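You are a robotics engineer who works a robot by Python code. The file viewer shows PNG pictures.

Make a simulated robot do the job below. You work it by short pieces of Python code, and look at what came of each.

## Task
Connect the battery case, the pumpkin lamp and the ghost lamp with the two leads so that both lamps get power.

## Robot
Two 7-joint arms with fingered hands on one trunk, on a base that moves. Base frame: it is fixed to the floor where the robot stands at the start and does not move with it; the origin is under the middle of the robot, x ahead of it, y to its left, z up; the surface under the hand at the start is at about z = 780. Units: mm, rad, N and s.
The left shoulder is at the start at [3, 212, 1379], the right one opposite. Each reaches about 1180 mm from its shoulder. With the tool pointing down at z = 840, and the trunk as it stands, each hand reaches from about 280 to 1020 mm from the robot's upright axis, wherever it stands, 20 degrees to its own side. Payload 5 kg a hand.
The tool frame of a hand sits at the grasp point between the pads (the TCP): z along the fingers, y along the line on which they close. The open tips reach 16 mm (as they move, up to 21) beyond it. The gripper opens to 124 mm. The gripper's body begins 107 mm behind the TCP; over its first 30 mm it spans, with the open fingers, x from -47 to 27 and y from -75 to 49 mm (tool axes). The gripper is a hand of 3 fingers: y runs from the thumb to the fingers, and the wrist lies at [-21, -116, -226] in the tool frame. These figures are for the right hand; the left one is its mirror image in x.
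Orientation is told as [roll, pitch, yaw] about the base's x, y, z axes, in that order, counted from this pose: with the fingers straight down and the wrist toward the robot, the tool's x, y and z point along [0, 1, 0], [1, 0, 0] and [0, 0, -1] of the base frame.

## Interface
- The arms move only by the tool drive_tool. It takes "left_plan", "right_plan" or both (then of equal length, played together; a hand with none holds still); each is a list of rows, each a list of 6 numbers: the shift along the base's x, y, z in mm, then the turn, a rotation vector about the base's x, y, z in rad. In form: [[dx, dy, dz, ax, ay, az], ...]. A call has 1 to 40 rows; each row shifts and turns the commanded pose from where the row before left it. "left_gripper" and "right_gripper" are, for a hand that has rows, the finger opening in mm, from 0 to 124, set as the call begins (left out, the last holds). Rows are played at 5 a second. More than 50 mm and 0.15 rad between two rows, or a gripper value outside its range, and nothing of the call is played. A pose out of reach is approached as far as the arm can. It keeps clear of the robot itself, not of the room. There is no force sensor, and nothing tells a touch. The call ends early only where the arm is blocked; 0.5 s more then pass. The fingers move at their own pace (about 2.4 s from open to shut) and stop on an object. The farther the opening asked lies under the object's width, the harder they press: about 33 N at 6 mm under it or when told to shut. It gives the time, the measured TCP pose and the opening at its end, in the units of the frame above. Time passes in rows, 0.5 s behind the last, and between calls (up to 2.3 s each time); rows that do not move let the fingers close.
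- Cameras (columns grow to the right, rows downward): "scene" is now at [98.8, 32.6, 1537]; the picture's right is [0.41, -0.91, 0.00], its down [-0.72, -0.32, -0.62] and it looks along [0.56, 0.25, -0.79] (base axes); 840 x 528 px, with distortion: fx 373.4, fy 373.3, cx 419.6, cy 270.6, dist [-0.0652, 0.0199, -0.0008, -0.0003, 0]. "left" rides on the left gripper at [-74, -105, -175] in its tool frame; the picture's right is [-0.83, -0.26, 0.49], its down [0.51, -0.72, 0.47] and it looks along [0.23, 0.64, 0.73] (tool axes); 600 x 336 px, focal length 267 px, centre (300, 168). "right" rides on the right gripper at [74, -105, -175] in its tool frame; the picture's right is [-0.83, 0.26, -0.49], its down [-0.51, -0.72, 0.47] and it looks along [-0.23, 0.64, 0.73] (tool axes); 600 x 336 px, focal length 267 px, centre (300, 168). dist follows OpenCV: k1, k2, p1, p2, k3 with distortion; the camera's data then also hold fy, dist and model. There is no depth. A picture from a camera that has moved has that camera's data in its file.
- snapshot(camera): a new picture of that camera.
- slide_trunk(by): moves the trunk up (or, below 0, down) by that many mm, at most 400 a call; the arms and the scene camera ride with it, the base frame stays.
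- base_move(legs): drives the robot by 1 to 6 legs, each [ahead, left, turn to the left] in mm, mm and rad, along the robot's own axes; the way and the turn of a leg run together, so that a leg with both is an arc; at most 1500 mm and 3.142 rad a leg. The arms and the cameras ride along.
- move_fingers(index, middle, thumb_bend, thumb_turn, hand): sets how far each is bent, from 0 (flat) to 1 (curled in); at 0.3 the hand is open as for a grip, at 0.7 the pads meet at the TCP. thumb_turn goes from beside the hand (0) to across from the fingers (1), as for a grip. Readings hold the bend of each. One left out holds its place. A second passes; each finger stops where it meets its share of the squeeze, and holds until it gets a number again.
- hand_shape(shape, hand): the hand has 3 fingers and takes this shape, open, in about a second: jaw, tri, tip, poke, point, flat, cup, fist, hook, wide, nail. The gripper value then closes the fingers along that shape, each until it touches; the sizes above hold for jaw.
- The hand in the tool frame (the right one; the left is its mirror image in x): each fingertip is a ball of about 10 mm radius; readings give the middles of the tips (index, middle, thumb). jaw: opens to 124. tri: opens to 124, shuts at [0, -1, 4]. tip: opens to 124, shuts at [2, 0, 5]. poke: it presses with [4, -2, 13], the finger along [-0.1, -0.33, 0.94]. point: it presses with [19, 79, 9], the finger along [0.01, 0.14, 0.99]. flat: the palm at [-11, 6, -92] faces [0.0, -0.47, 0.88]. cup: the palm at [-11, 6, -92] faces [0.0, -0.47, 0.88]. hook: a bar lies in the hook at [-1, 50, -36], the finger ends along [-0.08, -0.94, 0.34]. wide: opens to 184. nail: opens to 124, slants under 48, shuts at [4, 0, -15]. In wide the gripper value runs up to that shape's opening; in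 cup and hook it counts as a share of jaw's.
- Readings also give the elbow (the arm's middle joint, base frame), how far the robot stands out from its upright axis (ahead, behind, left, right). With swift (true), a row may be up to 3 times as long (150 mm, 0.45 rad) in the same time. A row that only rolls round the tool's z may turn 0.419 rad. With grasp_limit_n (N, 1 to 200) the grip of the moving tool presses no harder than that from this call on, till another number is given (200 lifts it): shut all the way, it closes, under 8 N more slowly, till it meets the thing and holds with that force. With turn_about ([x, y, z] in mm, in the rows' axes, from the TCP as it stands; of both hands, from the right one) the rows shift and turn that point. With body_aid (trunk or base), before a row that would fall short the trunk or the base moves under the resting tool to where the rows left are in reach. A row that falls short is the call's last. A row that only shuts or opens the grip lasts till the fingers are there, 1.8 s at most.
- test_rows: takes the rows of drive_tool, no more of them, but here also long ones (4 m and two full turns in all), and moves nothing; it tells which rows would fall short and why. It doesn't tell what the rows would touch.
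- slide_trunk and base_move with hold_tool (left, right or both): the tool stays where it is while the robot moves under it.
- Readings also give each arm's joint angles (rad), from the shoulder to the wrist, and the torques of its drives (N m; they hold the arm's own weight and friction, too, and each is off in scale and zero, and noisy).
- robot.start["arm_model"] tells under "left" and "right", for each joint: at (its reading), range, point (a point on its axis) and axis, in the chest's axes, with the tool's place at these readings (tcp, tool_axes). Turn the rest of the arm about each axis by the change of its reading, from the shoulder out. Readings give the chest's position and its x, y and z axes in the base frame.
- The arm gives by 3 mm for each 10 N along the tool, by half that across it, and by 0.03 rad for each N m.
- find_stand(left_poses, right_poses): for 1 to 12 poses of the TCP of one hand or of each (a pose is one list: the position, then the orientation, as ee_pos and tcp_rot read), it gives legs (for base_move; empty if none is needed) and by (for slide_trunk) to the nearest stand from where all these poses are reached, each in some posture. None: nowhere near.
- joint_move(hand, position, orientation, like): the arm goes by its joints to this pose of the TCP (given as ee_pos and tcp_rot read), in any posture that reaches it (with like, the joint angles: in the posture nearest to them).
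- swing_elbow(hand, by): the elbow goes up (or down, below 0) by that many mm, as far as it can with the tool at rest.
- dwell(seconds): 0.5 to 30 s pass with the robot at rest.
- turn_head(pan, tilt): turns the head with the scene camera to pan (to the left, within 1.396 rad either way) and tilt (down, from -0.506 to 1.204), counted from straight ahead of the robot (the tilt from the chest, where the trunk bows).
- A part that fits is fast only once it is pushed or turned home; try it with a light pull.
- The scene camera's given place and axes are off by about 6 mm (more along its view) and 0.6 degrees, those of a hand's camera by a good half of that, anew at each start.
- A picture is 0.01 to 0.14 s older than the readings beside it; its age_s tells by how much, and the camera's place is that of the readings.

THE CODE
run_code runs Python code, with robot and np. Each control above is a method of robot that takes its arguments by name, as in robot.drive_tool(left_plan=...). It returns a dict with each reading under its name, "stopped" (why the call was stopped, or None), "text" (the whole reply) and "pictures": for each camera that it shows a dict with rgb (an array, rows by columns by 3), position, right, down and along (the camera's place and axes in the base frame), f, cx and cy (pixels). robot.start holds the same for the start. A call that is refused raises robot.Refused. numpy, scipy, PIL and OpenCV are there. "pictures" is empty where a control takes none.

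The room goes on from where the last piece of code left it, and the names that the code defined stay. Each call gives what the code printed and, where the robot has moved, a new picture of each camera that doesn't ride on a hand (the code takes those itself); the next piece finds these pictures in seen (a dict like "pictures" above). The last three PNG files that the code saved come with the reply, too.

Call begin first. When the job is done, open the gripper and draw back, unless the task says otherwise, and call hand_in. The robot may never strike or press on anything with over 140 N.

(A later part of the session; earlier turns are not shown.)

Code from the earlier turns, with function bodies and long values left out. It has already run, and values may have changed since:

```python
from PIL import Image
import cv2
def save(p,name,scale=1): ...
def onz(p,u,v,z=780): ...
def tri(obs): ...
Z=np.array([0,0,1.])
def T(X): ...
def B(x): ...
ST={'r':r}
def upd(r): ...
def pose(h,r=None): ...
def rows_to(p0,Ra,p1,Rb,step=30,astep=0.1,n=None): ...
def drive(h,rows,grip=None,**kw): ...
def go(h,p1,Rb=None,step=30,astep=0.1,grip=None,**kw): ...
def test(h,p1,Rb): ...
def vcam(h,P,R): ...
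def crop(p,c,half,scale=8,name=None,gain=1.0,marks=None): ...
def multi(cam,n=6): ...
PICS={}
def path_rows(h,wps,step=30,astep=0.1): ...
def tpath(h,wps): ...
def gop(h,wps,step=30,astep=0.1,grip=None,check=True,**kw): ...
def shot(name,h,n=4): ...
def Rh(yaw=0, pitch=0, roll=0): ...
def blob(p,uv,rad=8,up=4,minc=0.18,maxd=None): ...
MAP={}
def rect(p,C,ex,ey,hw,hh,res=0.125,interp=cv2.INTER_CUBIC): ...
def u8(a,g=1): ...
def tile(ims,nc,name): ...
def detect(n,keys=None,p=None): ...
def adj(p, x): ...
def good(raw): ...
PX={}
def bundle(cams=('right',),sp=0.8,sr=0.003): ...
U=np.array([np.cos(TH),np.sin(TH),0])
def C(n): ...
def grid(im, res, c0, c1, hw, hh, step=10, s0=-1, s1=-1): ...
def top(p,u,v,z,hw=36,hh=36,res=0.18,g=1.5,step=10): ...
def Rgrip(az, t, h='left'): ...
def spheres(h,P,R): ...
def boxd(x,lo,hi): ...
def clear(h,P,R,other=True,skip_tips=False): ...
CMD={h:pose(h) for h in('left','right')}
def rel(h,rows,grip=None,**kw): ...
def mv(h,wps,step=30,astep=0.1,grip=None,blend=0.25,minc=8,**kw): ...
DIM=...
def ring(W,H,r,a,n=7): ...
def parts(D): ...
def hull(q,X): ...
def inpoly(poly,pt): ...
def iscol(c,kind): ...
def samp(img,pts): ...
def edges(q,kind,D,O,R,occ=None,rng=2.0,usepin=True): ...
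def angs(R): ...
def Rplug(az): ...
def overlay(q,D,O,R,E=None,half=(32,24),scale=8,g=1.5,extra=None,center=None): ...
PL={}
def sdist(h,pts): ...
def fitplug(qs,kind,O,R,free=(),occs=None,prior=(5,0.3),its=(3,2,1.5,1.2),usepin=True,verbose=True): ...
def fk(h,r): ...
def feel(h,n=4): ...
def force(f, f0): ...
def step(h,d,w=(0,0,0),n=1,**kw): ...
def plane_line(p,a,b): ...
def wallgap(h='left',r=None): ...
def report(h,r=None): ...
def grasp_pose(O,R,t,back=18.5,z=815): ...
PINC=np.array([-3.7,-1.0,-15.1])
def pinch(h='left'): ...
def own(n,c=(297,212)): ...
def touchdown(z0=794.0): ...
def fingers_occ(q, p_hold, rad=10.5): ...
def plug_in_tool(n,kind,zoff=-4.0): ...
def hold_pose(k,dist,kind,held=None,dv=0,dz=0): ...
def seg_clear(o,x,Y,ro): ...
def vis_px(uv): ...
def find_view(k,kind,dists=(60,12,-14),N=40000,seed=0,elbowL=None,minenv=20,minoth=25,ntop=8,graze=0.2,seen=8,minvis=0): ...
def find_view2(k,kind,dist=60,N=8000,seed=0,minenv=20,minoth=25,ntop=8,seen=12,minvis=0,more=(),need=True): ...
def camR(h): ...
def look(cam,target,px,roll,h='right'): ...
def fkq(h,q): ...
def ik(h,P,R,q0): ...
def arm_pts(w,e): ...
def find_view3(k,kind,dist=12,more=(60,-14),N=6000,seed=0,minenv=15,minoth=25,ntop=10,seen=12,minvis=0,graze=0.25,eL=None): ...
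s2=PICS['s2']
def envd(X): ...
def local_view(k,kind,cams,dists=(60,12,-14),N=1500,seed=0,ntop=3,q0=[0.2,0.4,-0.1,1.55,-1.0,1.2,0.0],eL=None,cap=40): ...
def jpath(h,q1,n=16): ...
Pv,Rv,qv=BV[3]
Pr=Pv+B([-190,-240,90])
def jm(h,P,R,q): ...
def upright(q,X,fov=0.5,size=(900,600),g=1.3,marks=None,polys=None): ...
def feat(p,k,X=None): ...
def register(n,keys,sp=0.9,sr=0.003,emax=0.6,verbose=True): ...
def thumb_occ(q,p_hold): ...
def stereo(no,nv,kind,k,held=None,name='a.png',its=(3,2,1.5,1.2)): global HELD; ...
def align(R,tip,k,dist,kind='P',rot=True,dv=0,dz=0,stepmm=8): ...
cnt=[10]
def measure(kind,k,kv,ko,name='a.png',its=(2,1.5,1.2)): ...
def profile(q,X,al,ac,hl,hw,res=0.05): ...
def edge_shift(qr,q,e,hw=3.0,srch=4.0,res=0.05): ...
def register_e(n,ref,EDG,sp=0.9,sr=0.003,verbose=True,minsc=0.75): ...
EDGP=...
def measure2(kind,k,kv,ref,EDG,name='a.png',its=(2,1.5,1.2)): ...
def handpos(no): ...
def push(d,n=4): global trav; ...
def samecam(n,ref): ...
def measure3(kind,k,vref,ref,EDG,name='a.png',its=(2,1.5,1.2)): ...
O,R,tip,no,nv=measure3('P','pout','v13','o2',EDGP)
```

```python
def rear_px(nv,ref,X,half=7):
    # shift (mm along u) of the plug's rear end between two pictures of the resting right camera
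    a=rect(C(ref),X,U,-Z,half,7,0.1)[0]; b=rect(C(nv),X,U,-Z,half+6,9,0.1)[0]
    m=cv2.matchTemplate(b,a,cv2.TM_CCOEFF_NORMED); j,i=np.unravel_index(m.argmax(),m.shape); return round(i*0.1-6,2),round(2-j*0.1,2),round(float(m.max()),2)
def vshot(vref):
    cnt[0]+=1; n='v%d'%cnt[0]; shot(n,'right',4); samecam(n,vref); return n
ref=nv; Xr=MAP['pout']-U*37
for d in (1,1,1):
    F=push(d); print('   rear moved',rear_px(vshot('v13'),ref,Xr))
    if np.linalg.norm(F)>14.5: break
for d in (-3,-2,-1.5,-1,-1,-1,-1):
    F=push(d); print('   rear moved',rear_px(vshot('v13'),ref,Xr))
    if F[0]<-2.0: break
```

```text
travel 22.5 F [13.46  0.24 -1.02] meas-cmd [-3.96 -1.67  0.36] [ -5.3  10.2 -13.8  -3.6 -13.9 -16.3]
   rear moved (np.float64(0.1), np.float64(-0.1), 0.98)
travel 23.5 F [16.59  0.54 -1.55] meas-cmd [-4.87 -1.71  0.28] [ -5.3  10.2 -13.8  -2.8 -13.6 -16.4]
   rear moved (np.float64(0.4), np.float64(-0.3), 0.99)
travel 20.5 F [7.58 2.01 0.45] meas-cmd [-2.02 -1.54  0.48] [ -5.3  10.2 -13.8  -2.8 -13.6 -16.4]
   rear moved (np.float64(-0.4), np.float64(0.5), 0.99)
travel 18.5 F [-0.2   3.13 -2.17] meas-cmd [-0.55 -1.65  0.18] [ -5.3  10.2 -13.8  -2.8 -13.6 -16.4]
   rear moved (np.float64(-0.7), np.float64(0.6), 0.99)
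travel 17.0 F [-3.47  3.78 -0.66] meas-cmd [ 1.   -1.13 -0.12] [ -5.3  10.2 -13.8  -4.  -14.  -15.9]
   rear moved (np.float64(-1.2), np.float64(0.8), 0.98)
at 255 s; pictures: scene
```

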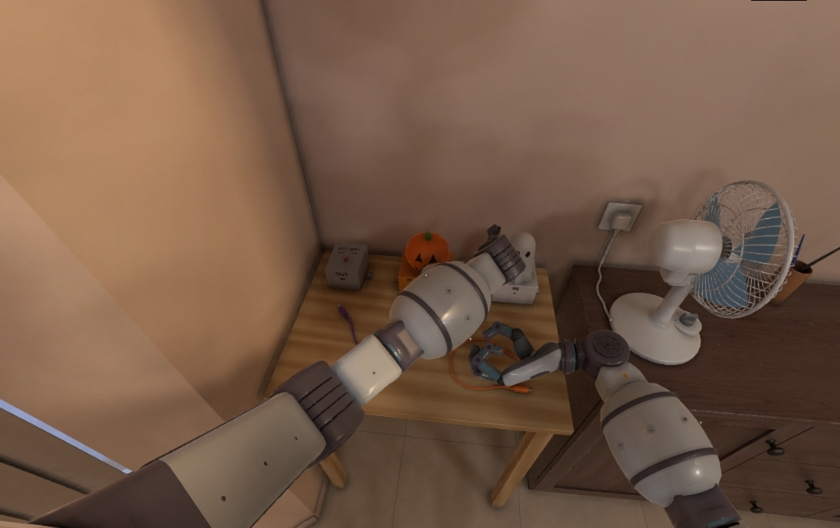

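```python
step('left',[0,-0.7,0])
for d in (3,2,1,1):
    F=push(d); print('   rear moved',rear_px(vshot('v13'),ref,Xr))
    if F[0]>12: break
F=push(-3)
r=rel('left',[[0]*6]*6,grip=30); print(r['left_finger_gap'])
print('   rear moved',rear_px(vshot('v13'),ref,Xr))
step('left',[-12,0,25],n=5); step('left',[-25,0,25],n=4)
n=vshot('v13'); register(n,['pin','pI','pO']); shot('o_after1','left',6); register('o_after1',['pin','pI','pO','bat','bO'])
O,R,D,E=fitplug([C(n),C('o_after1')],'P',MAP['pout'],Rplug(0),usepin=False); print(T(O-MAP['pout']))
Image.fromarray(upright(C(n),MAP['pout']-20*U,0.4,(1100,600),g=1.7,marks=[MAP['pout'],O])).save('b.png'); save(PICS['o_after1'],'a.png',2)
```

```text
travel 20.0 F [6.06 1.85 0.16] meas-cmd [-1.89 -0.69 -0.12] [ -5.3  10.2 -13.8  -4.  -14.  -15.9]
   rear moved (np.float64(-0.7), np.float64(0.2), 0.98)
travel 22.0 F [11.44  2.07 -0.18] meas-cmd [-3.63 -0.58 -0.12] [ -5.3  10.2 -13.8  -2.7 -14.1 -16.2]
   rear moved (np.float64(-0.3), np.float64(-0.1), 0.99)
travel 23.0 F [13.93  2.11 -1.02] meas-cmd [-4.28  0.01  1.48] [ -5.3  10.2 -13.8  -2.7 -14.1 -16.2]
   rear moved (np.float64(0.0), np.float64(-0.1), 0.99)
travel 20.0 F [ 5.62  1.88 -1.08] meas-cmd [-1.4  -0.02  1.51] [ -5.3  10.2 -13.8  -2.7 -14.1 -16.2]
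30.5
   rear moved (np.float64(-0.7), np.float64(0.4), 0.96)
v28 shift [-0.19 -0.77  0.4 ] [ 1.85 -0.14  1.56] {'pI': ([-0.02, 0.08], 136, 0.0), 'pO': ([0.0, -0.11], 162, 0.0)}
o_after1 no marks
P front [ 775.15 -102.89  820.46] tip [ 789.35 -102.79  820.63] az,el,roll(deg) [0.41 0.67 0.  ] n [76, 74] rms 0.32 sd [0.17 0.17 0.13] [0.06 0.47 0.58] {}
[0.73 0.7  0.16]
at 271 s; pictures: scene, b.png, a.png
```

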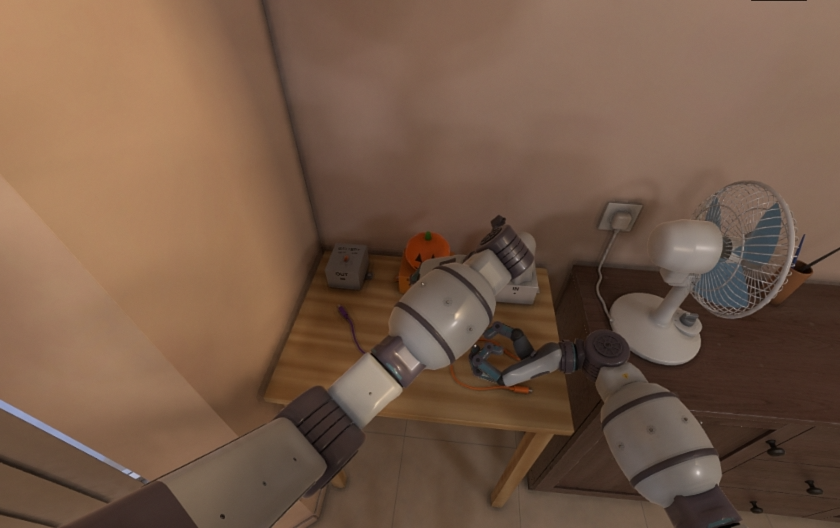

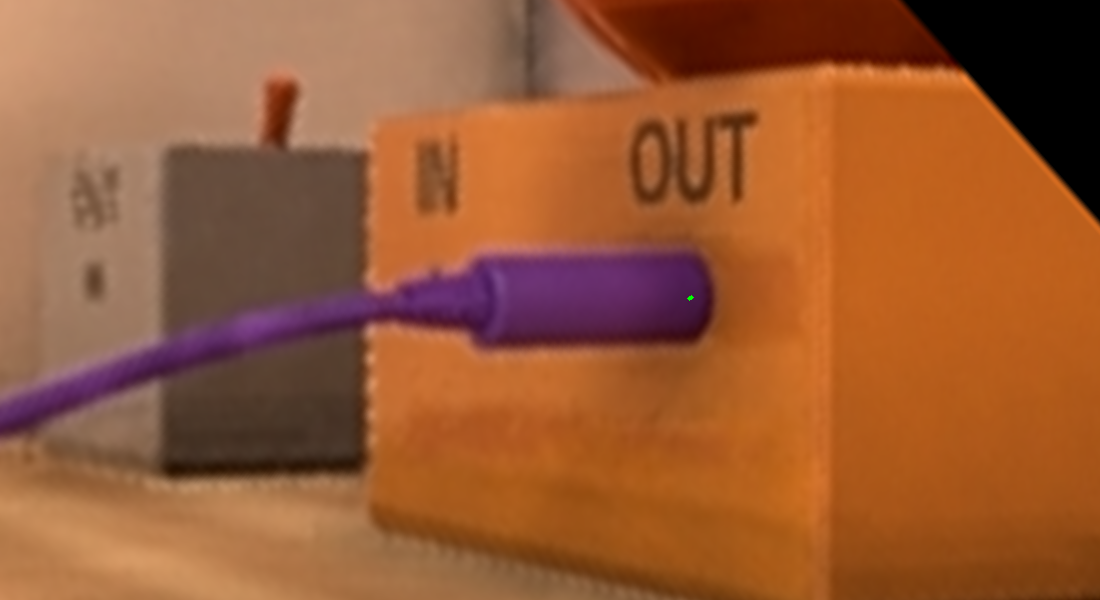

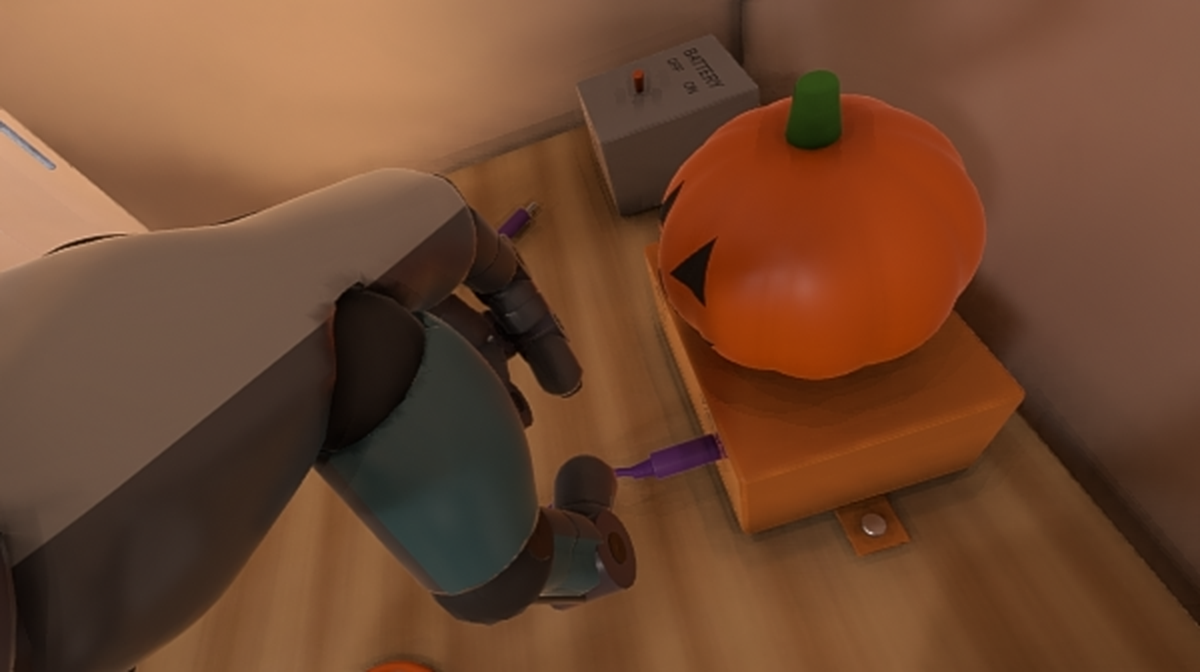

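```python
r=mv('right',[(Pv+B([-70,-90,30]),Rv),(Pr,Rv)],step=25)
r=mv('left',[(B([670,-40,890]),None),(B([650,110,870]),Rgrip(0,0.35))],grip=20)
p=shot('q1','left'); save(p,'a.png',2); register('q1',['bat','bO','pin','pI'])
p=shot('s3','scene'); crop(p,(420,340),(170,110),4,'b.png',1.3)
```

```text
right cmd [ 383.67 -437.04  970.98] meas-cmd [ 1.35 -0.13  0.82] [ 0.28  1.98 -2.24] elbow [-106. -694. 1088.] gap 19.5 q [-0.422, 0.817, 0.271, 1.922, -0.885, 1.431, -0.463]
   forearm {'fancage': 167, 'cab': 219}
   clear {'cab': 29, 'table': 30, 'fanmotor': 80}
left cmd [650. 110. 870.] meas-cmd [ 1.2   2.85 -0.4 ] [-1.   -0.    0.34] elbow [167. 164. 935.] gap 19.6 q [0.389, 0.194, -0.389, 1.805, -0.463, -1.874, 1.852]
   forearm {'lwall': 129, 'table': 168}
   clear {'pump': 45, 'pbox': 54, 'table': 87}
q1 shift [ 0.12 -0.01 -0.02] [ 0.38 -0.1   0.37] {'bat': ([-0.09, -0.04], 65, 0.0), 'bO': ([0.16, 0.07], 147, 0.0)}
at 277 s; pictures: scene, a.png, b.png
```

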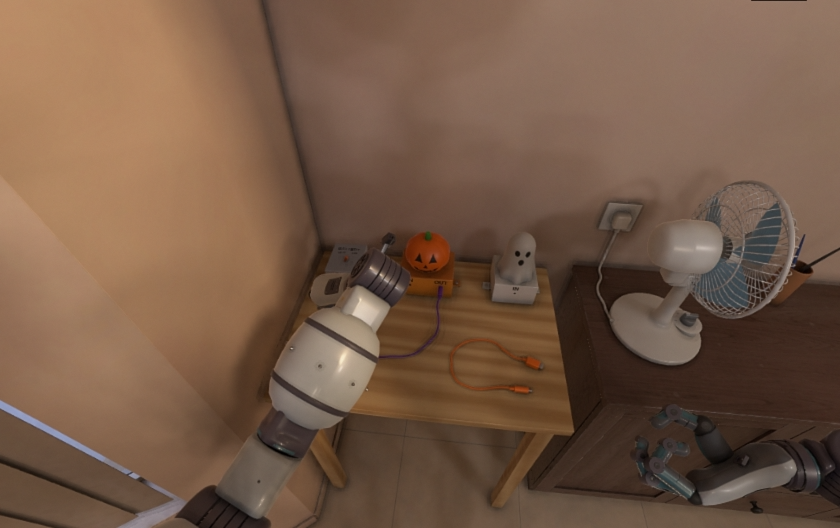

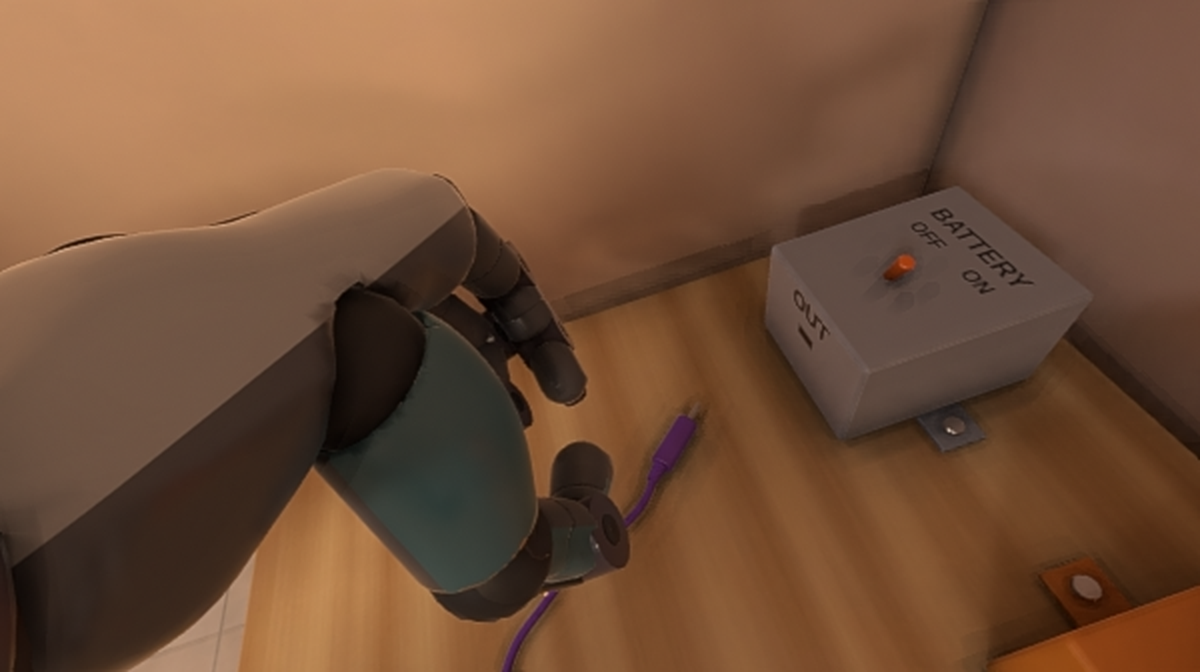

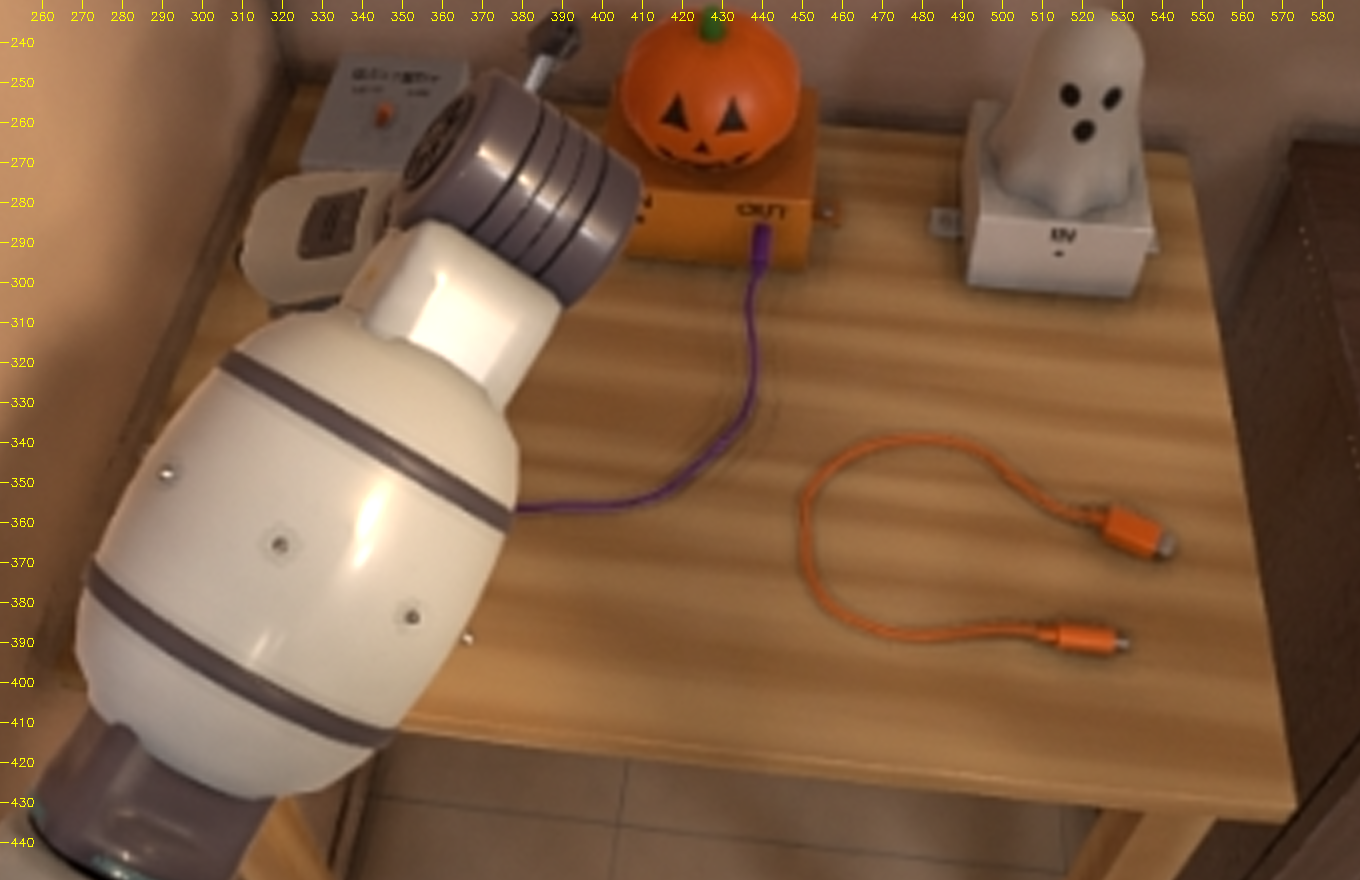

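```python
def find_flat(n,kind,front,rear,z=786.5,occ=None,name='a.png'):
    q=C(n); a,b=onz(q,*front,z),onz(q,*rear,z); d=T(a-b)
    O,R,D,E=fitplug([q],kind,a,Rplug(np.arctan2(d[1],d[0])),prior=(np.array([5,5,0.05]),np.array([0.002,0.002,0.3])),occs=[occ],usepin=False)
    Image.fromarray(overlay(q,D,O,R,E[0],half=(40,30),scale=8)).save(name); return O,R
PL['P2']=find_flat('q1','P',(344,209),(330,232))
P,Rg=grasp_pose(*PL['P2'],0.38)
print(T(P),clear('left',P,Rg),tpath('left',[(P+30*Z,Rg),(P-28*Z,Rg)]))
q,pt=ik('left',P-25*Z,Rg,ST['r']['left_joint angles']); print(q,None if q is None else T(pt[3]))
for k in ['gin']:
    Pg,Rgg=hold_pose(k,-14,'P'); q,pt=ik('left',Pg,Rgg,[0.742,-0.014,-0.777,1.204,-0.257,-1.901,2.274]); print(q,None if q is None else T(pt[3]),clear('left',Pg,Rgg))
```

```text
P front [704.45 148.86 786.5 ] tip [715.28 158.04 786.5 ] az,el,roll(deg) [40.28  0.   -0.  ] n [62] rms 0.17 sd [0.25 0.18 0.05] [0.06 0.11 0.6 ] {}
[691.54 138.82 799.59] {'table': 24, 'bat': 49, 'pump': 66} every row is in reach
[ 0.56 -0.04 -0.19  1.25 -0.65 -1.93  2.41] [248.5   62.57 961.75]
None None {'gbox': 5, 'fanmotor': 19, 'ghost': 24}
at 277 s; pictures: scene, a.png
```

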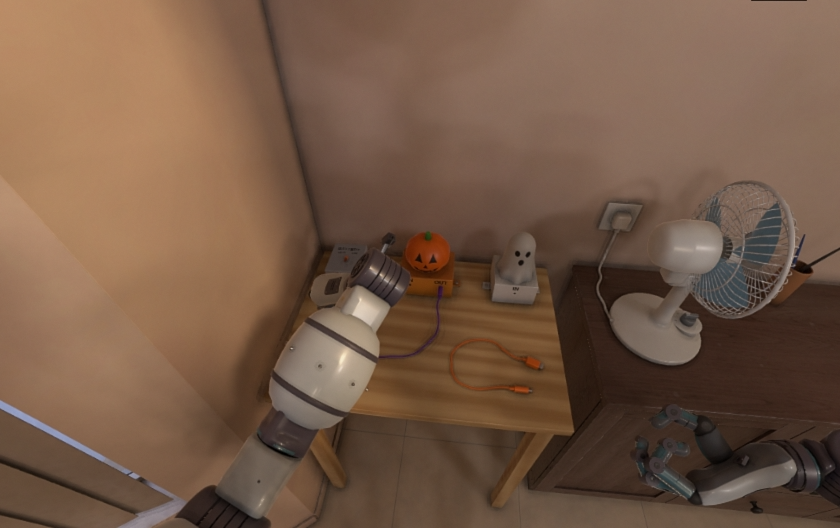

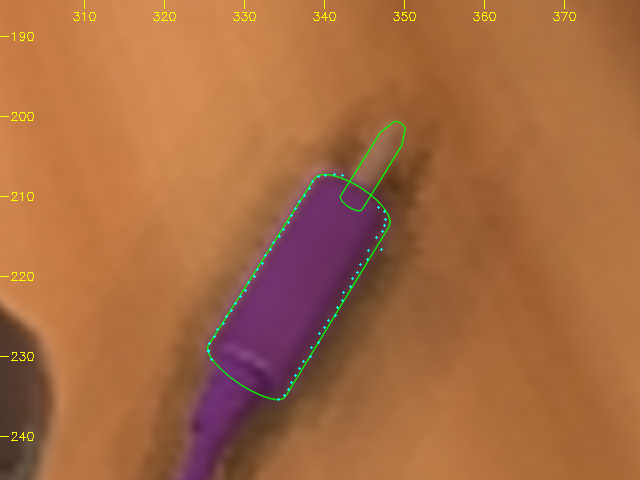

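```python
r=mv('left',[(P+30*Z,Rg),(P-6*Z,Rg)],grip=20,step=20,astep=0.07,minc=5)
p=shot('q2','left'); q=C('q2'); save(p,'b.png',2)
Image.fromarray(overlay(q,DIM['P'],*PL['P2'],half=(55,45),scale=8)).save('a.png')
O,R,D,E=fitplug([q],'P',*PL['P2'],prior=(np.array([5,5,0.05]),np.array([0.002,0.002,0.1])),occs=[fingers_occ(q,p)[1:]])
print('pinch rel. to plug (along, left, up)',R.T@(p['P']+p['R']@PINC-O))
```

```text
left cmd [691.54 138.82 793.59] meas-cmd [ 1.67  0.   -0.79] [-1.82  3.7  -1.77] elbow [251.  68. 964.] gap 19.6 q [0.571, -0.024, -0.209, 1.279, -0.634, -1.967, 2.393]
   forearm {'pump': 61, 'stem': 75}
   clear {'table': 18, 'bat': 49, 'pump': 63}
P front [703.97 149.78 786.5 ] tip [714.48 159.33 786.5 ] az,el,roll(deg) [42.23 -0.   -0.  ] n [80] rms 0.18 sd [0.21 0.09 0.05] [0.06 0.11 0.33] {}
pinch rel. to plug (along, left, up) [-17.46  -1.51  21.72]
at 280 s; pictures: scene, b.png, a.png
```

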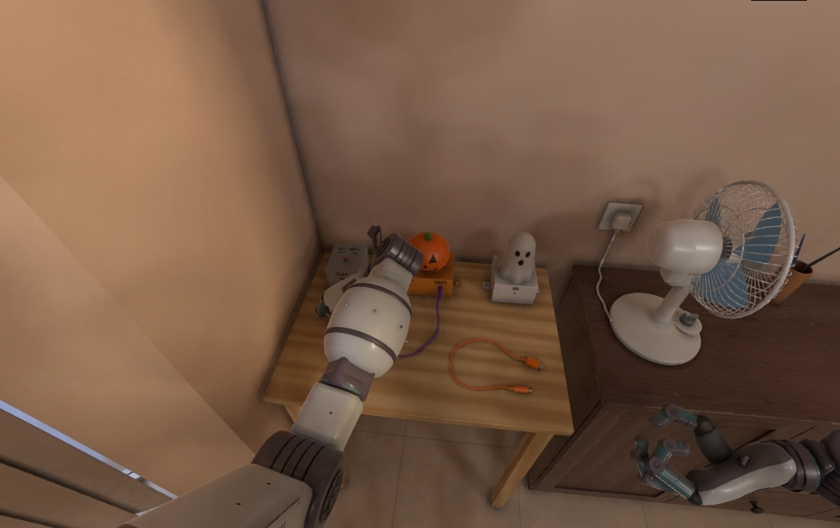

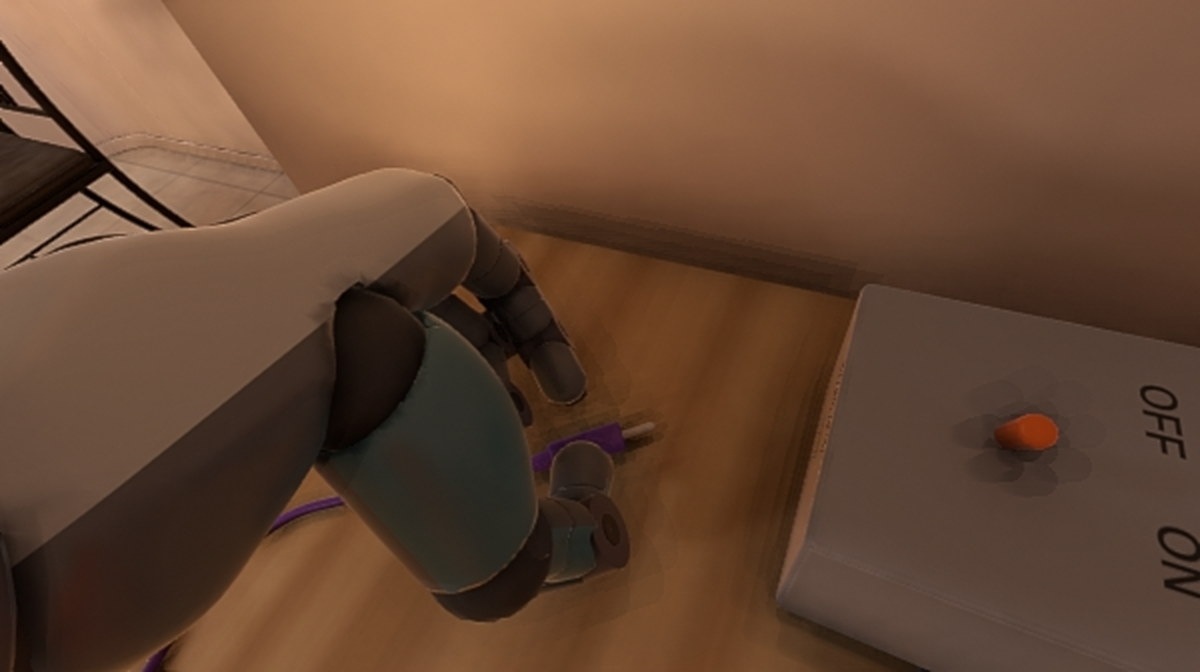

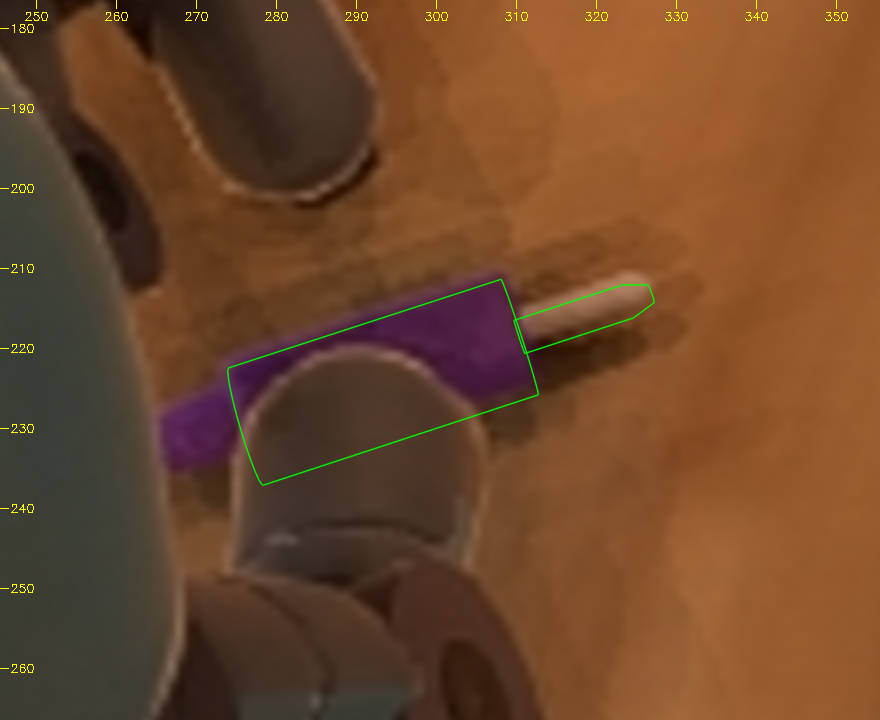

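```python
step('left',T(R@np.array([-1.0,2.0,0])))
def grab(tag):
    f0=touchdown()
    ims=[own(tag+'a')]
    r=rel('left',[[0]*6]*1,grip=0,grasp_limit_n=5); r=upd(robot.dwell(seconds=1.5))
    f=feel('left',3); print('gap',f['gap'],f['tips'][[0,2]].ravel(),force(f,f0)); ims+=[own(tag+'b')]
    r=rel('left',[[0]*6]*3,grip=0,grasp_limit_n=12)
    step('left',[0,0,24],n=3)
    f=feel('left',3); print('gap',f['gap'],f['tips'][[0,2]].ravel(),force(f,f0)); ims+=[own(tag+'c')]
    r=rel('left',[[0]*6]*3,grip=0,grasp_limit_n=28)
    f=feel('left',3); print('gap',f['gap'],f['tips'][[0,2]].ravel(),force(f,f0)); ims+=[own(tag+'d')]
    tile(ims,2,'a.png')
grab('q3')
```

```text
pinch z 793.0 F [-0.19  0.08 -0.3 ] [ -4.9  19.9 -15.6  -2.8 -20.6 -15.5]
pinch z 792.0 F [-0.3   0.13 -0.31] [ -4.9  19.9 -15.6  -2.8 -20.6 -15.5]
pinch z 791.0 F [-0.12  0.4  -0.02] [ -4.9  19.9 -15.6  -2.8 -20.6 -15.5]
pinch z 790.0 F [-0.26  0.   -1.3 ] [ -4.9   19.9  -15.6   -2.7  -20.52 -16.45]
pinch z 789.0 F [ 0.01  0.03 -3.24] [ -4.9  19.9 -15.6  -3.1 -21.2 -16.3]
gap 7.400000000000001 [ -5.9  12.6 -15.2  -3.  -14.8 -17.3] [-1.24  0.13 -1.95]
gap 4.9 [ -6.   11.7 -14.3  -3.  -14.7 -17.6] [ 0.07  0.64 -0.43]
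gap 4.8 [ -5.7  11.6 -15.3  -3.1 -14.5 -17.5] [-0.01  0.22 -0.15]
at 307 s; pictures: scene, a.png
```

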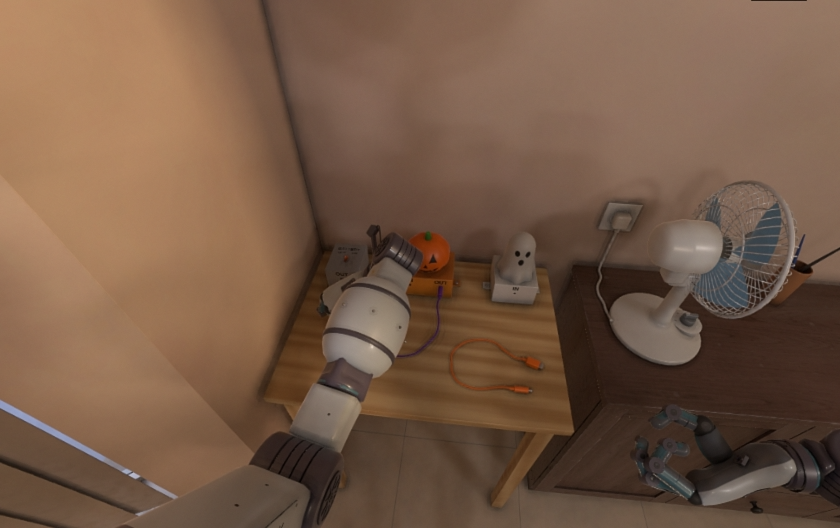

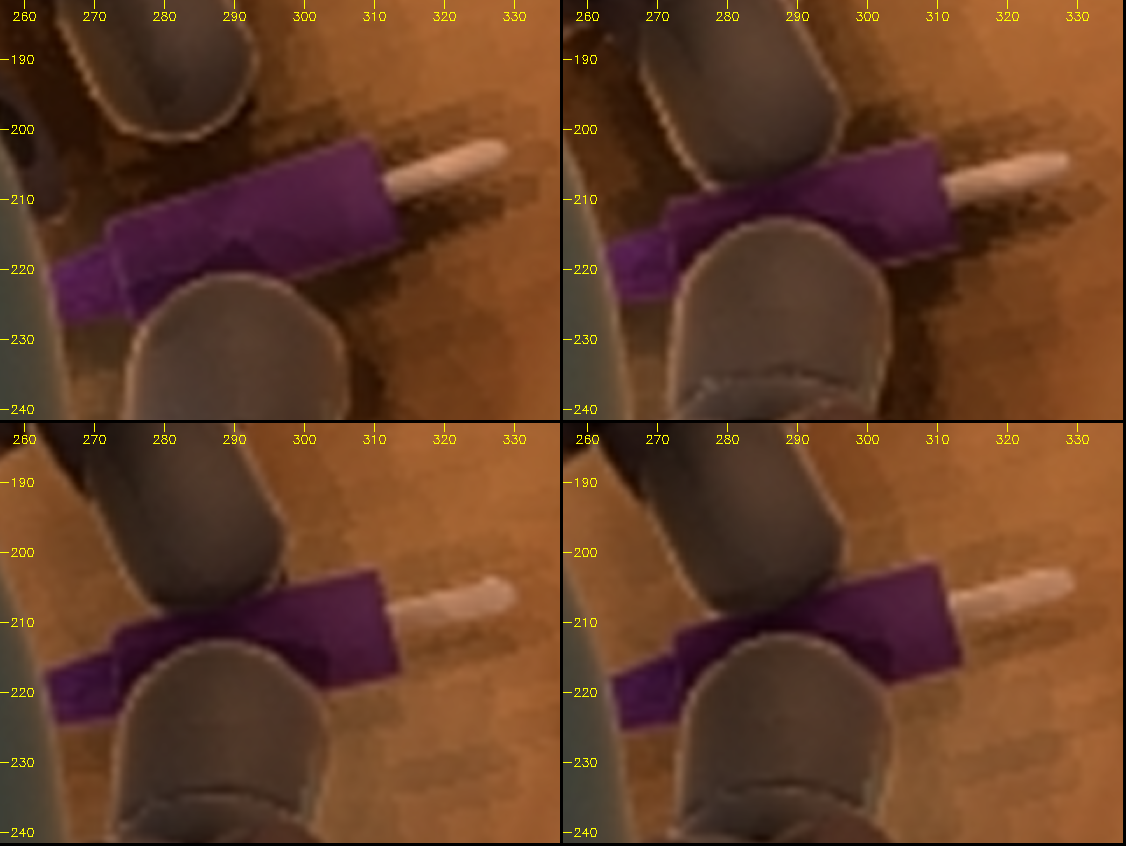

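```python
Ot,Rt_,im=plug_in_tool('q3d','P'); HELD=(Ot,Rt_); print(Ot,Rt_[:,0])
Pg,Rgg=hold_pose('gin',60,'P')
r=mv('left',[(CMD['left'][0]+B([-8,-10,50]),None),(B([680,70,915]),Rgg)],step=15,astep=0.05)
ims=[own('q4')]
def base(legs,**kw):
    r0=ST['r']['robot x, y, heading']; r=upd(robot.base_move(legs=legs,**kw)); r1=r['robot x, y, heading']; print(r0,r1,r['stands out'])
    for h in CMD: CMD[h]=pose(h); report(h)
    return r
r=base([[0,-170,0]])
ims+=[own('q5')]; tile(ims,2,'a.png')
p=shot('s4','scene'); save(shot('t6','right'),'b.png',2)
```

```text
P front [704.92 149.86 809.65] tip [716.1  158.62 809.68] az,el,roll(deg) [38.11  0.11  0.  ] n [86] rms 0.28 sd [0.13 0.55 0.95] [0.06 0.59 0.47] {}
[-20.88  -2.45  -3.46] [-0.93 -0.04  0.37]
left cmd [680.  70. 915.] meas-cmd [-0.28 -1.91 -0.3 ] [-2.92 -3.02 -2.75] elbow [208. 116. 942.] gap 3.9 q [0.469, 0.084, -0.377, 1.77, -0.543, -1.929, 1.826]
   forearm {'lwall': 158, 'table': 189}
   clear {'table': 26, 'bat': 51, 'pump': 69}
[59.9, -114.2, 0.409] [130.7, -271.5, 0.409] [688.0, 260.0, 310.0, 664.0]
left cmd [ 683.14 -104.56  914.3 ] meas-cmd [0. 0. 0.] [0. 0. 0.] elbow [209. -59. 942.] gap 3.9 q [0.471, 0.084, -0.38, 1.768, -0.55, -1.93, 1.826]
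   forearm {'table': 188, 'ghost': 207}
right cmd [ 385.69 -611.51  969.8 ] meas-cmd [0. 0. 0.] [0. 0. 0.] elbow [-109. -871. 1088.] gap 19.5 q [-0.421, 0.819, 0.271, 1.922, -0.883, 1.433, -0.464]
   forearm {'fancage': 173, 'cab': 217}
at 313 s; pictures: scene, a.png, b.png
```

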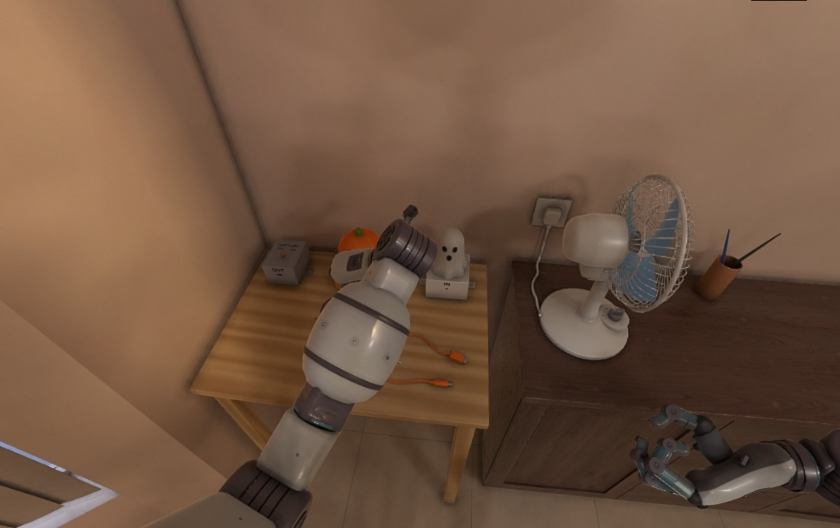

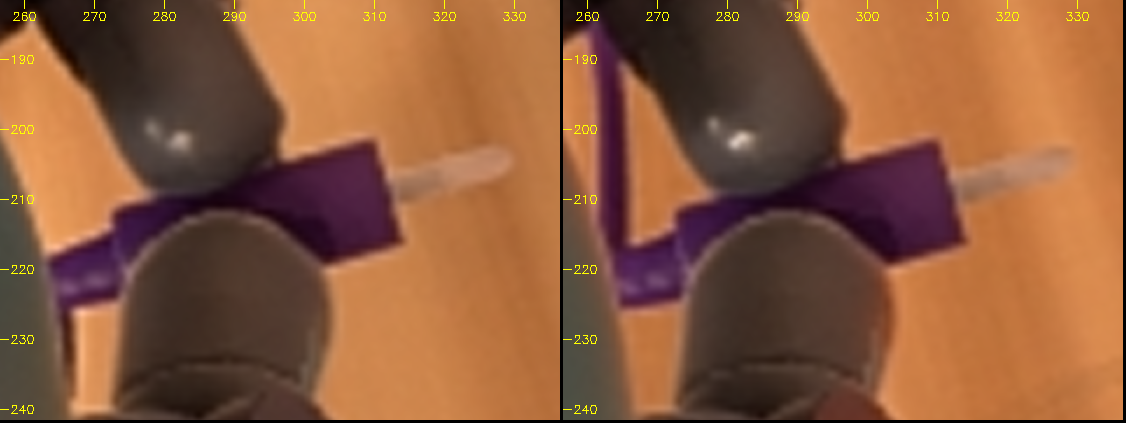

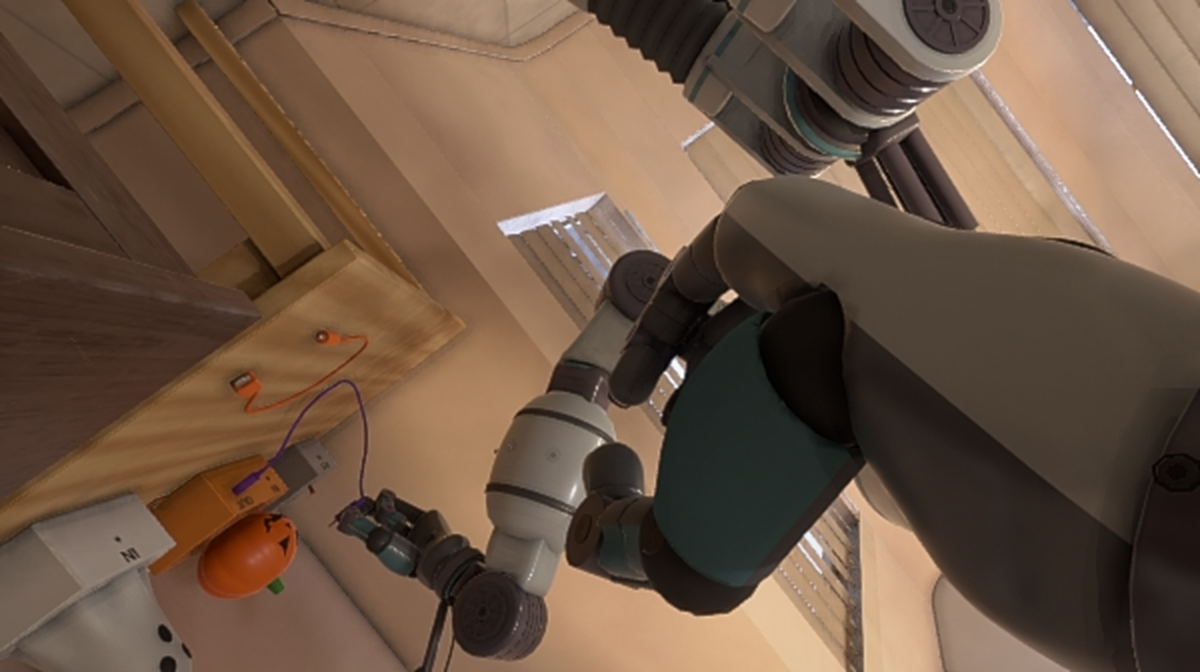

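```python
s4=PICS['s4']
for nm,a,b in [('motor left',(650,246),(563,237)),('motor top',(690,220),(600,213)),('motor low',(690,273),(598,267)),('cage top',(750,182),(655,176)),('cage low',(738,317),(640,311)),('cage right',(795,240),(692,235)),('knob',(690,318),(617,314)),('base front',(660,364),(590,359)),('base left',(610,322),(541,315))]:
    X,res=tri([(s2,*a),(s4,*b)]); print(nm,T(X),res)
r=mv('left',[(B([672,-230,905]),None),(Pg+30*Z+B([-5,0,0]),Rgg),(Pg,Rgg)],step=15,astep=0.05)
p=shot('g1','left',6); save(p,'a.png',2); register('g1',['gin','gI','pO','gm'])
save(shot('t7','right'),'b.png',2)
```

```text
motor left [ 716.97 -510.94 1060.48] [array([ 0.2, -1.4]), array([-0.2,  1.4])]
motor top [ 737.69 -571.5  1113.06] [array([ 0.1, -0.3]), array([-0. ,  0.3])]
motor low [ 652.71 -570.06 1051.48] [array([-0. ,  0.3]), array([ 0. , -0.3])]
cage top [ 763.46 -653.3  1187.74] [array([-0.1,  0.3]), array([ 0.1, -0.3])]
cage low [ 568.77 -632.8  1032.92] [array([-0. ,  0.5]), array([ 0. , -0.5])]
cage right [ 650.25 -696.92 1147.85] [array([-0.2,  1.1]), array([ 0.2, -1.1])]
knob [ 711.01 -694.95  850.5 ] [array([-0. ,  0.6]), array([ 0. , -0.6])]
base front [ 650.03 -655.86  739.41] [array([-0.,  0.]), array([ 0., -0.])]
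base left [ 728.08 -529.59  794.82] [array([ 0.1, -1. ]), array([-0.1,  1. ])]
left cmd [ 681.08 -291.98  809.99] meas-cmd [-0.31  1.9   0.51] [-3.17  3.97  0.1 ] elbow [ 255. -115.  962.] gap 4.0 q [0.581, -0.012, -0.752, 1.421, -0.417, -1.927, 2.274]
   forearm {'fanmotor': 50, 'fanneck': 134}
   clear {'table': 34, 'fanmotor': 48, 'gbox': 85}
g1 shift [ 0.8  -0.18 -0.2 ] [-0.37 -1.22  3.84] {'gin': ([-0.07, -0.07], 16, 0.0), 'gI': ([-0.1, 0.01], 79, 0.0), 'pO': ([0.04, 0.12], 214, 0.0), 'gm': ([0.36, 0.05], 200, 0.0)}
at 317 s; pictures: scene, a.png, b.png
```

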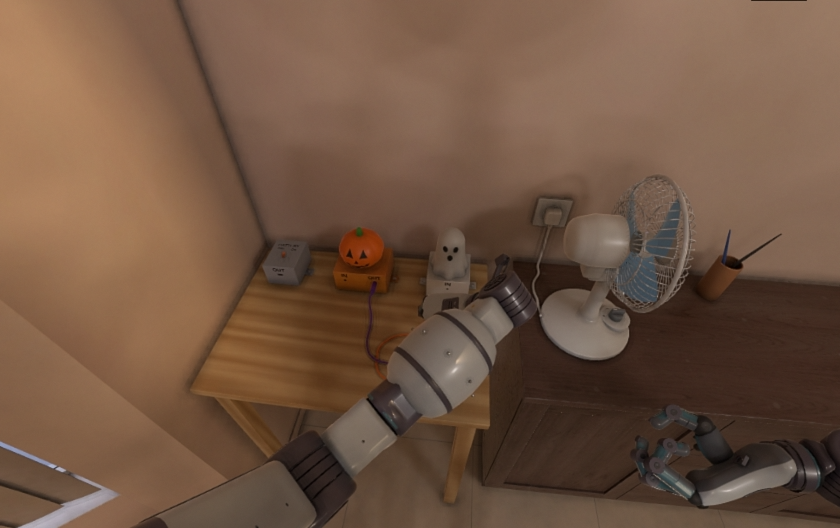

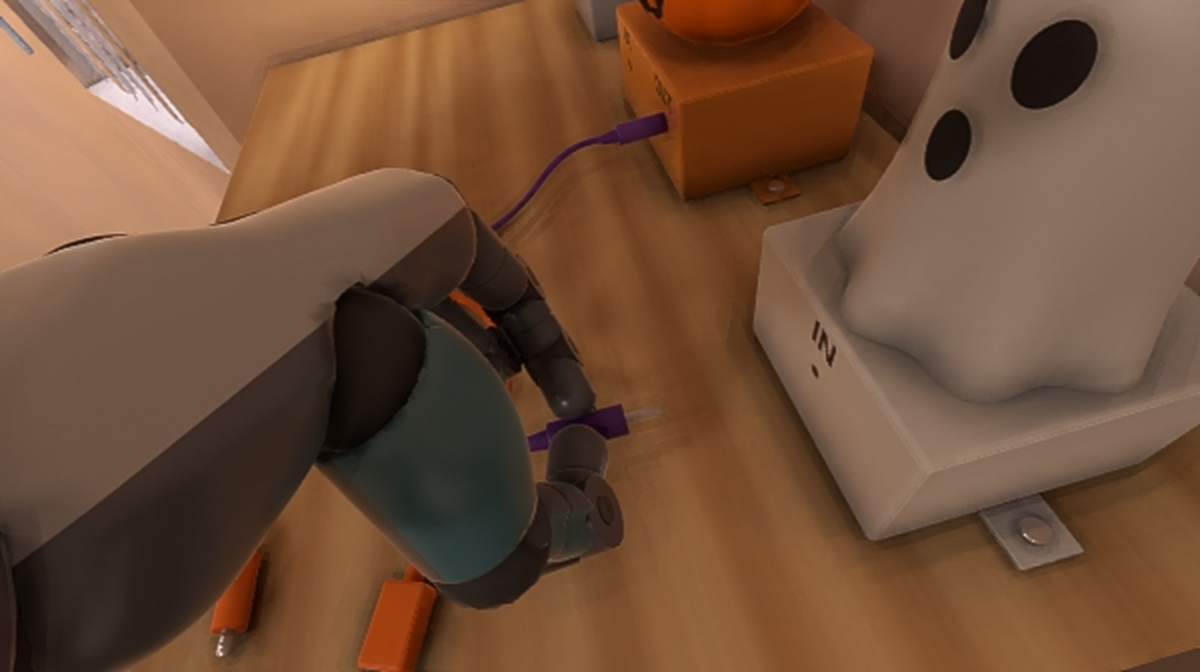

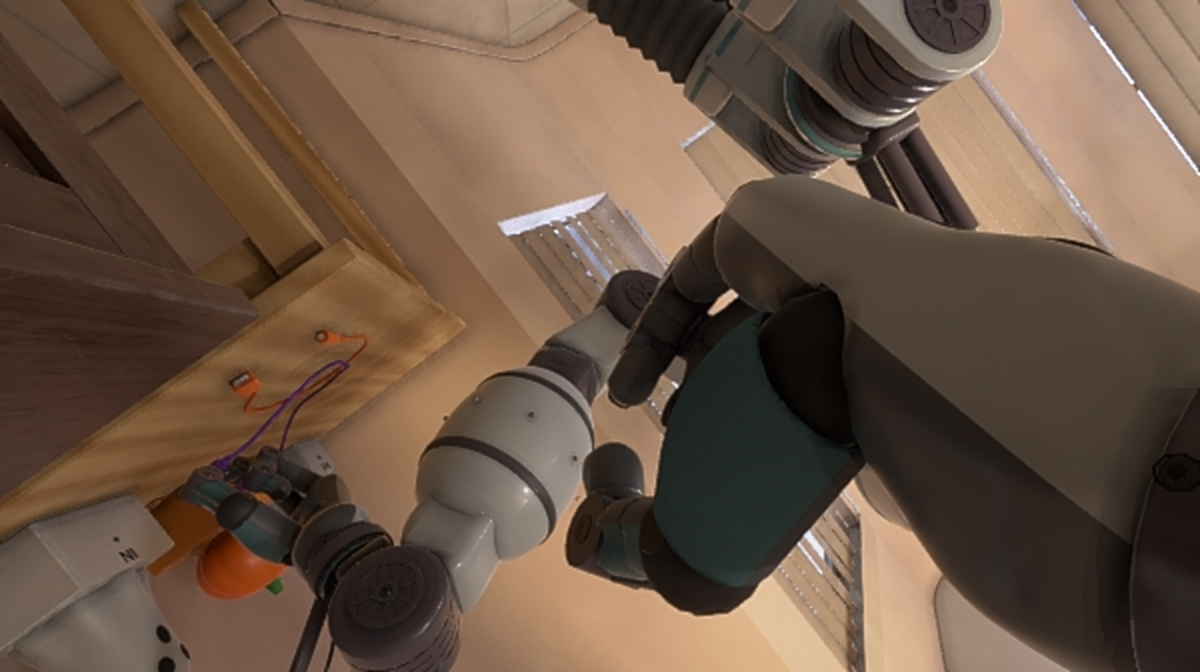

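```python
_envd=envd
def envd(X):
    ds=_envd(X); x=T(X); rr=np.hypot(x[:,0]-713,x[:,2]-1060)
    def cyl(R_,lo,hi): return np.hypot(np.maximum(rr-R_,0),np.maximum(np.maximum(lo-x[:,1],x[:,1]-hi),0))
    ds['fancage']=cyl(153,-730,-618); ds['fanmotor']=cyl(64,-640,-505); return ds
BV=local_view('gin','P',[[560,-480,826],[550,-520,832],[510,-560,832],[545,-560,832]],ntop=2,N=2000,cap=45)
```

```text
0 [ 560. -480.  826.] P [ 774. -449.  847.] z [ 0.85  0.13 -0.5 ] x [-0.41  0.78 -0.48] env 8 oth 15 s 1.08 [180.  88.] arm 49 [ 0.25  0.33 -0.25  1.5  -1.03  0.27  0.88]
1 [ 560. -480.  826.] P [ 773. -478.  868.] z [ 0.9   0.14 -0.4 ] x [-0.29  0.9  -0.33] env 3 oth 14 s 1.28 [94. 92.] arm 31 [ 0.2   0.18 -0.05  1.48 -0.79  0.39  0.66]
2 [ 550. -520.  832.] P [ 563. -308.  874.] z [0.63 0.75 0.21] x [ 0.53 -0.21 -0.82] env 16 oth 18 s 1.21 [ 67. 265.] arm 91 [ 0.1   0.35 -0.25  1.72 -1.42  1.11 -0.48]
3 [ 550. -520.  832.] P [ 567. -308.  874.] z [0.65 0.74 0.19] x [ 0.49 -0.22 -0.85] env 16 oth 16 s 1.20 [ 76. 272.] arm 91 [ 0.1   0.36 -0.26  1.72 -1.42  1.1  -0.42]
4 [ 510. -560.  832.] P [ 516. -347.  870.] z [0.61 0.77 0.19] x [ 0.52 -0.21 -0.83] env 16 oth 49 s 1.07 [ 51. 286.] arm 118 [ 0.    0.42 -0.2   1.79 -1.38  1.17 -0.49]
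5 [ 510. -560.  832.] P [ 534. -349.  874.] z [0.67 0.72 0.2 ] x [ 0.5  -0.24 -0.83] env 16 oth 48 s 0.98 [ 87. 263.] arm 119 [-0.    0.39 -0.19  1.79 -1.39  1.1  -0.47]
6 [ 545. -560.  832.] P [ 556. -346.  866.] z [0.63 0.76 0.17] x [ 0.51 -0.23 -0.83] env 16 oth 42 s 1.04 [ 98. 270.] arm 95 [ 0.08  0.41 -0.22  1.72 -1.4   1.15 -0.46]
7 [ 545. -560.  832.] P [ 546. -349.  883.] z [0.58 0.76 0.29] x [ 0.6  -0.16 -0.79] env 16 oth 42 s 1.07 [ 69. 234.] arm 93 [ 0.06  0.37 -0.17  1.71 -1.33  1.21 -0.61]
at 317 s; pictures: none, as the robot has not moved
```

```python
Pv,Rv,qv=BV[6]
r=mv('right',[(Pv+B([-90,-110,60]),Rv)],step=25)
if r is not None and min(wallgap('right').values())>40:
    r=mv('right',[(Pv+B([-10,-10,20]),Rv),(Pv,Rv)],step=12)
shot('gv1','right',6); shot('g2','left',6)
register('gv1',['gin','gI']); register('g2',['gin','gI'])
save(PICS['gv1'],'c.png',2)
O,R,tip=stereo('g2','gv1','P','gin',its=(3,3,2,1.5,1.2))
Image.fromarray(upright(C('gv1'),MAP['gin']-45*U,0.45,(1200,550),g=1.6,marks=[MAP['gin'],tip])).save('b.png')
```

```text
right cmd [ 466.07 -456.09  926.  ] meas-cmd [-0.74  3.49 -0.3 ] [-1.72  1.08  0.59] elbow [ -46. -796. 1000.] gap 19.5 q [-0.171, 0.637, -0.058, 1.957, -1.194, 1.145, -0.475]
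   forearm {'fancage': 128, 'cab': 150}
   clear {'cab': 85, 'other': 86, 'table': 114}
right cmd [ 556.07 -346.09  866.  ] meas-cmd [2.12 2.4  2.2 ] [0.18 0.58 1.65] elbow [  54. -713.  944.] gap 19.5 q [0.103, 0.461, -0.286, 1.724, -1.347, 1.093, -0.468]
   forearm {'cab': 58, 'fancage': 71}
   clear {'cab': 16, 'table': 17, 'fanbase': 37}
gv1 shift [ 0.29 -0.2   0.34] [0.92 1.63 0.18] {'gin': ([0.02, 0.0], 18, 0.0), 'gI': ([-0.02, -0.01], 81, 0.0)}
g2 shift [ 0.35  0.09 -0.15] [-0.1   0.7   0.19] {'gin': ([-0.02, -0.01], 17, 0.0), 'gI': ([0.05, 0.01], 80, 0.0)}
P front [ 698.65 -290.83  822.23] tip [ 712.84 -291.09  822.51] az,el,roll(deg) [-1.05  1.13 -0.17] n [77, 43] rms 0.30 sd [0.1  0.13 0.14] [0.06 0.37 0.46] {}
tip - hole [-60.67   2.45   1.6 ]  front - hole [-74.86   2.71   1.32]
at 322 s; pictures: scene, c.png, a.png, b.png
```

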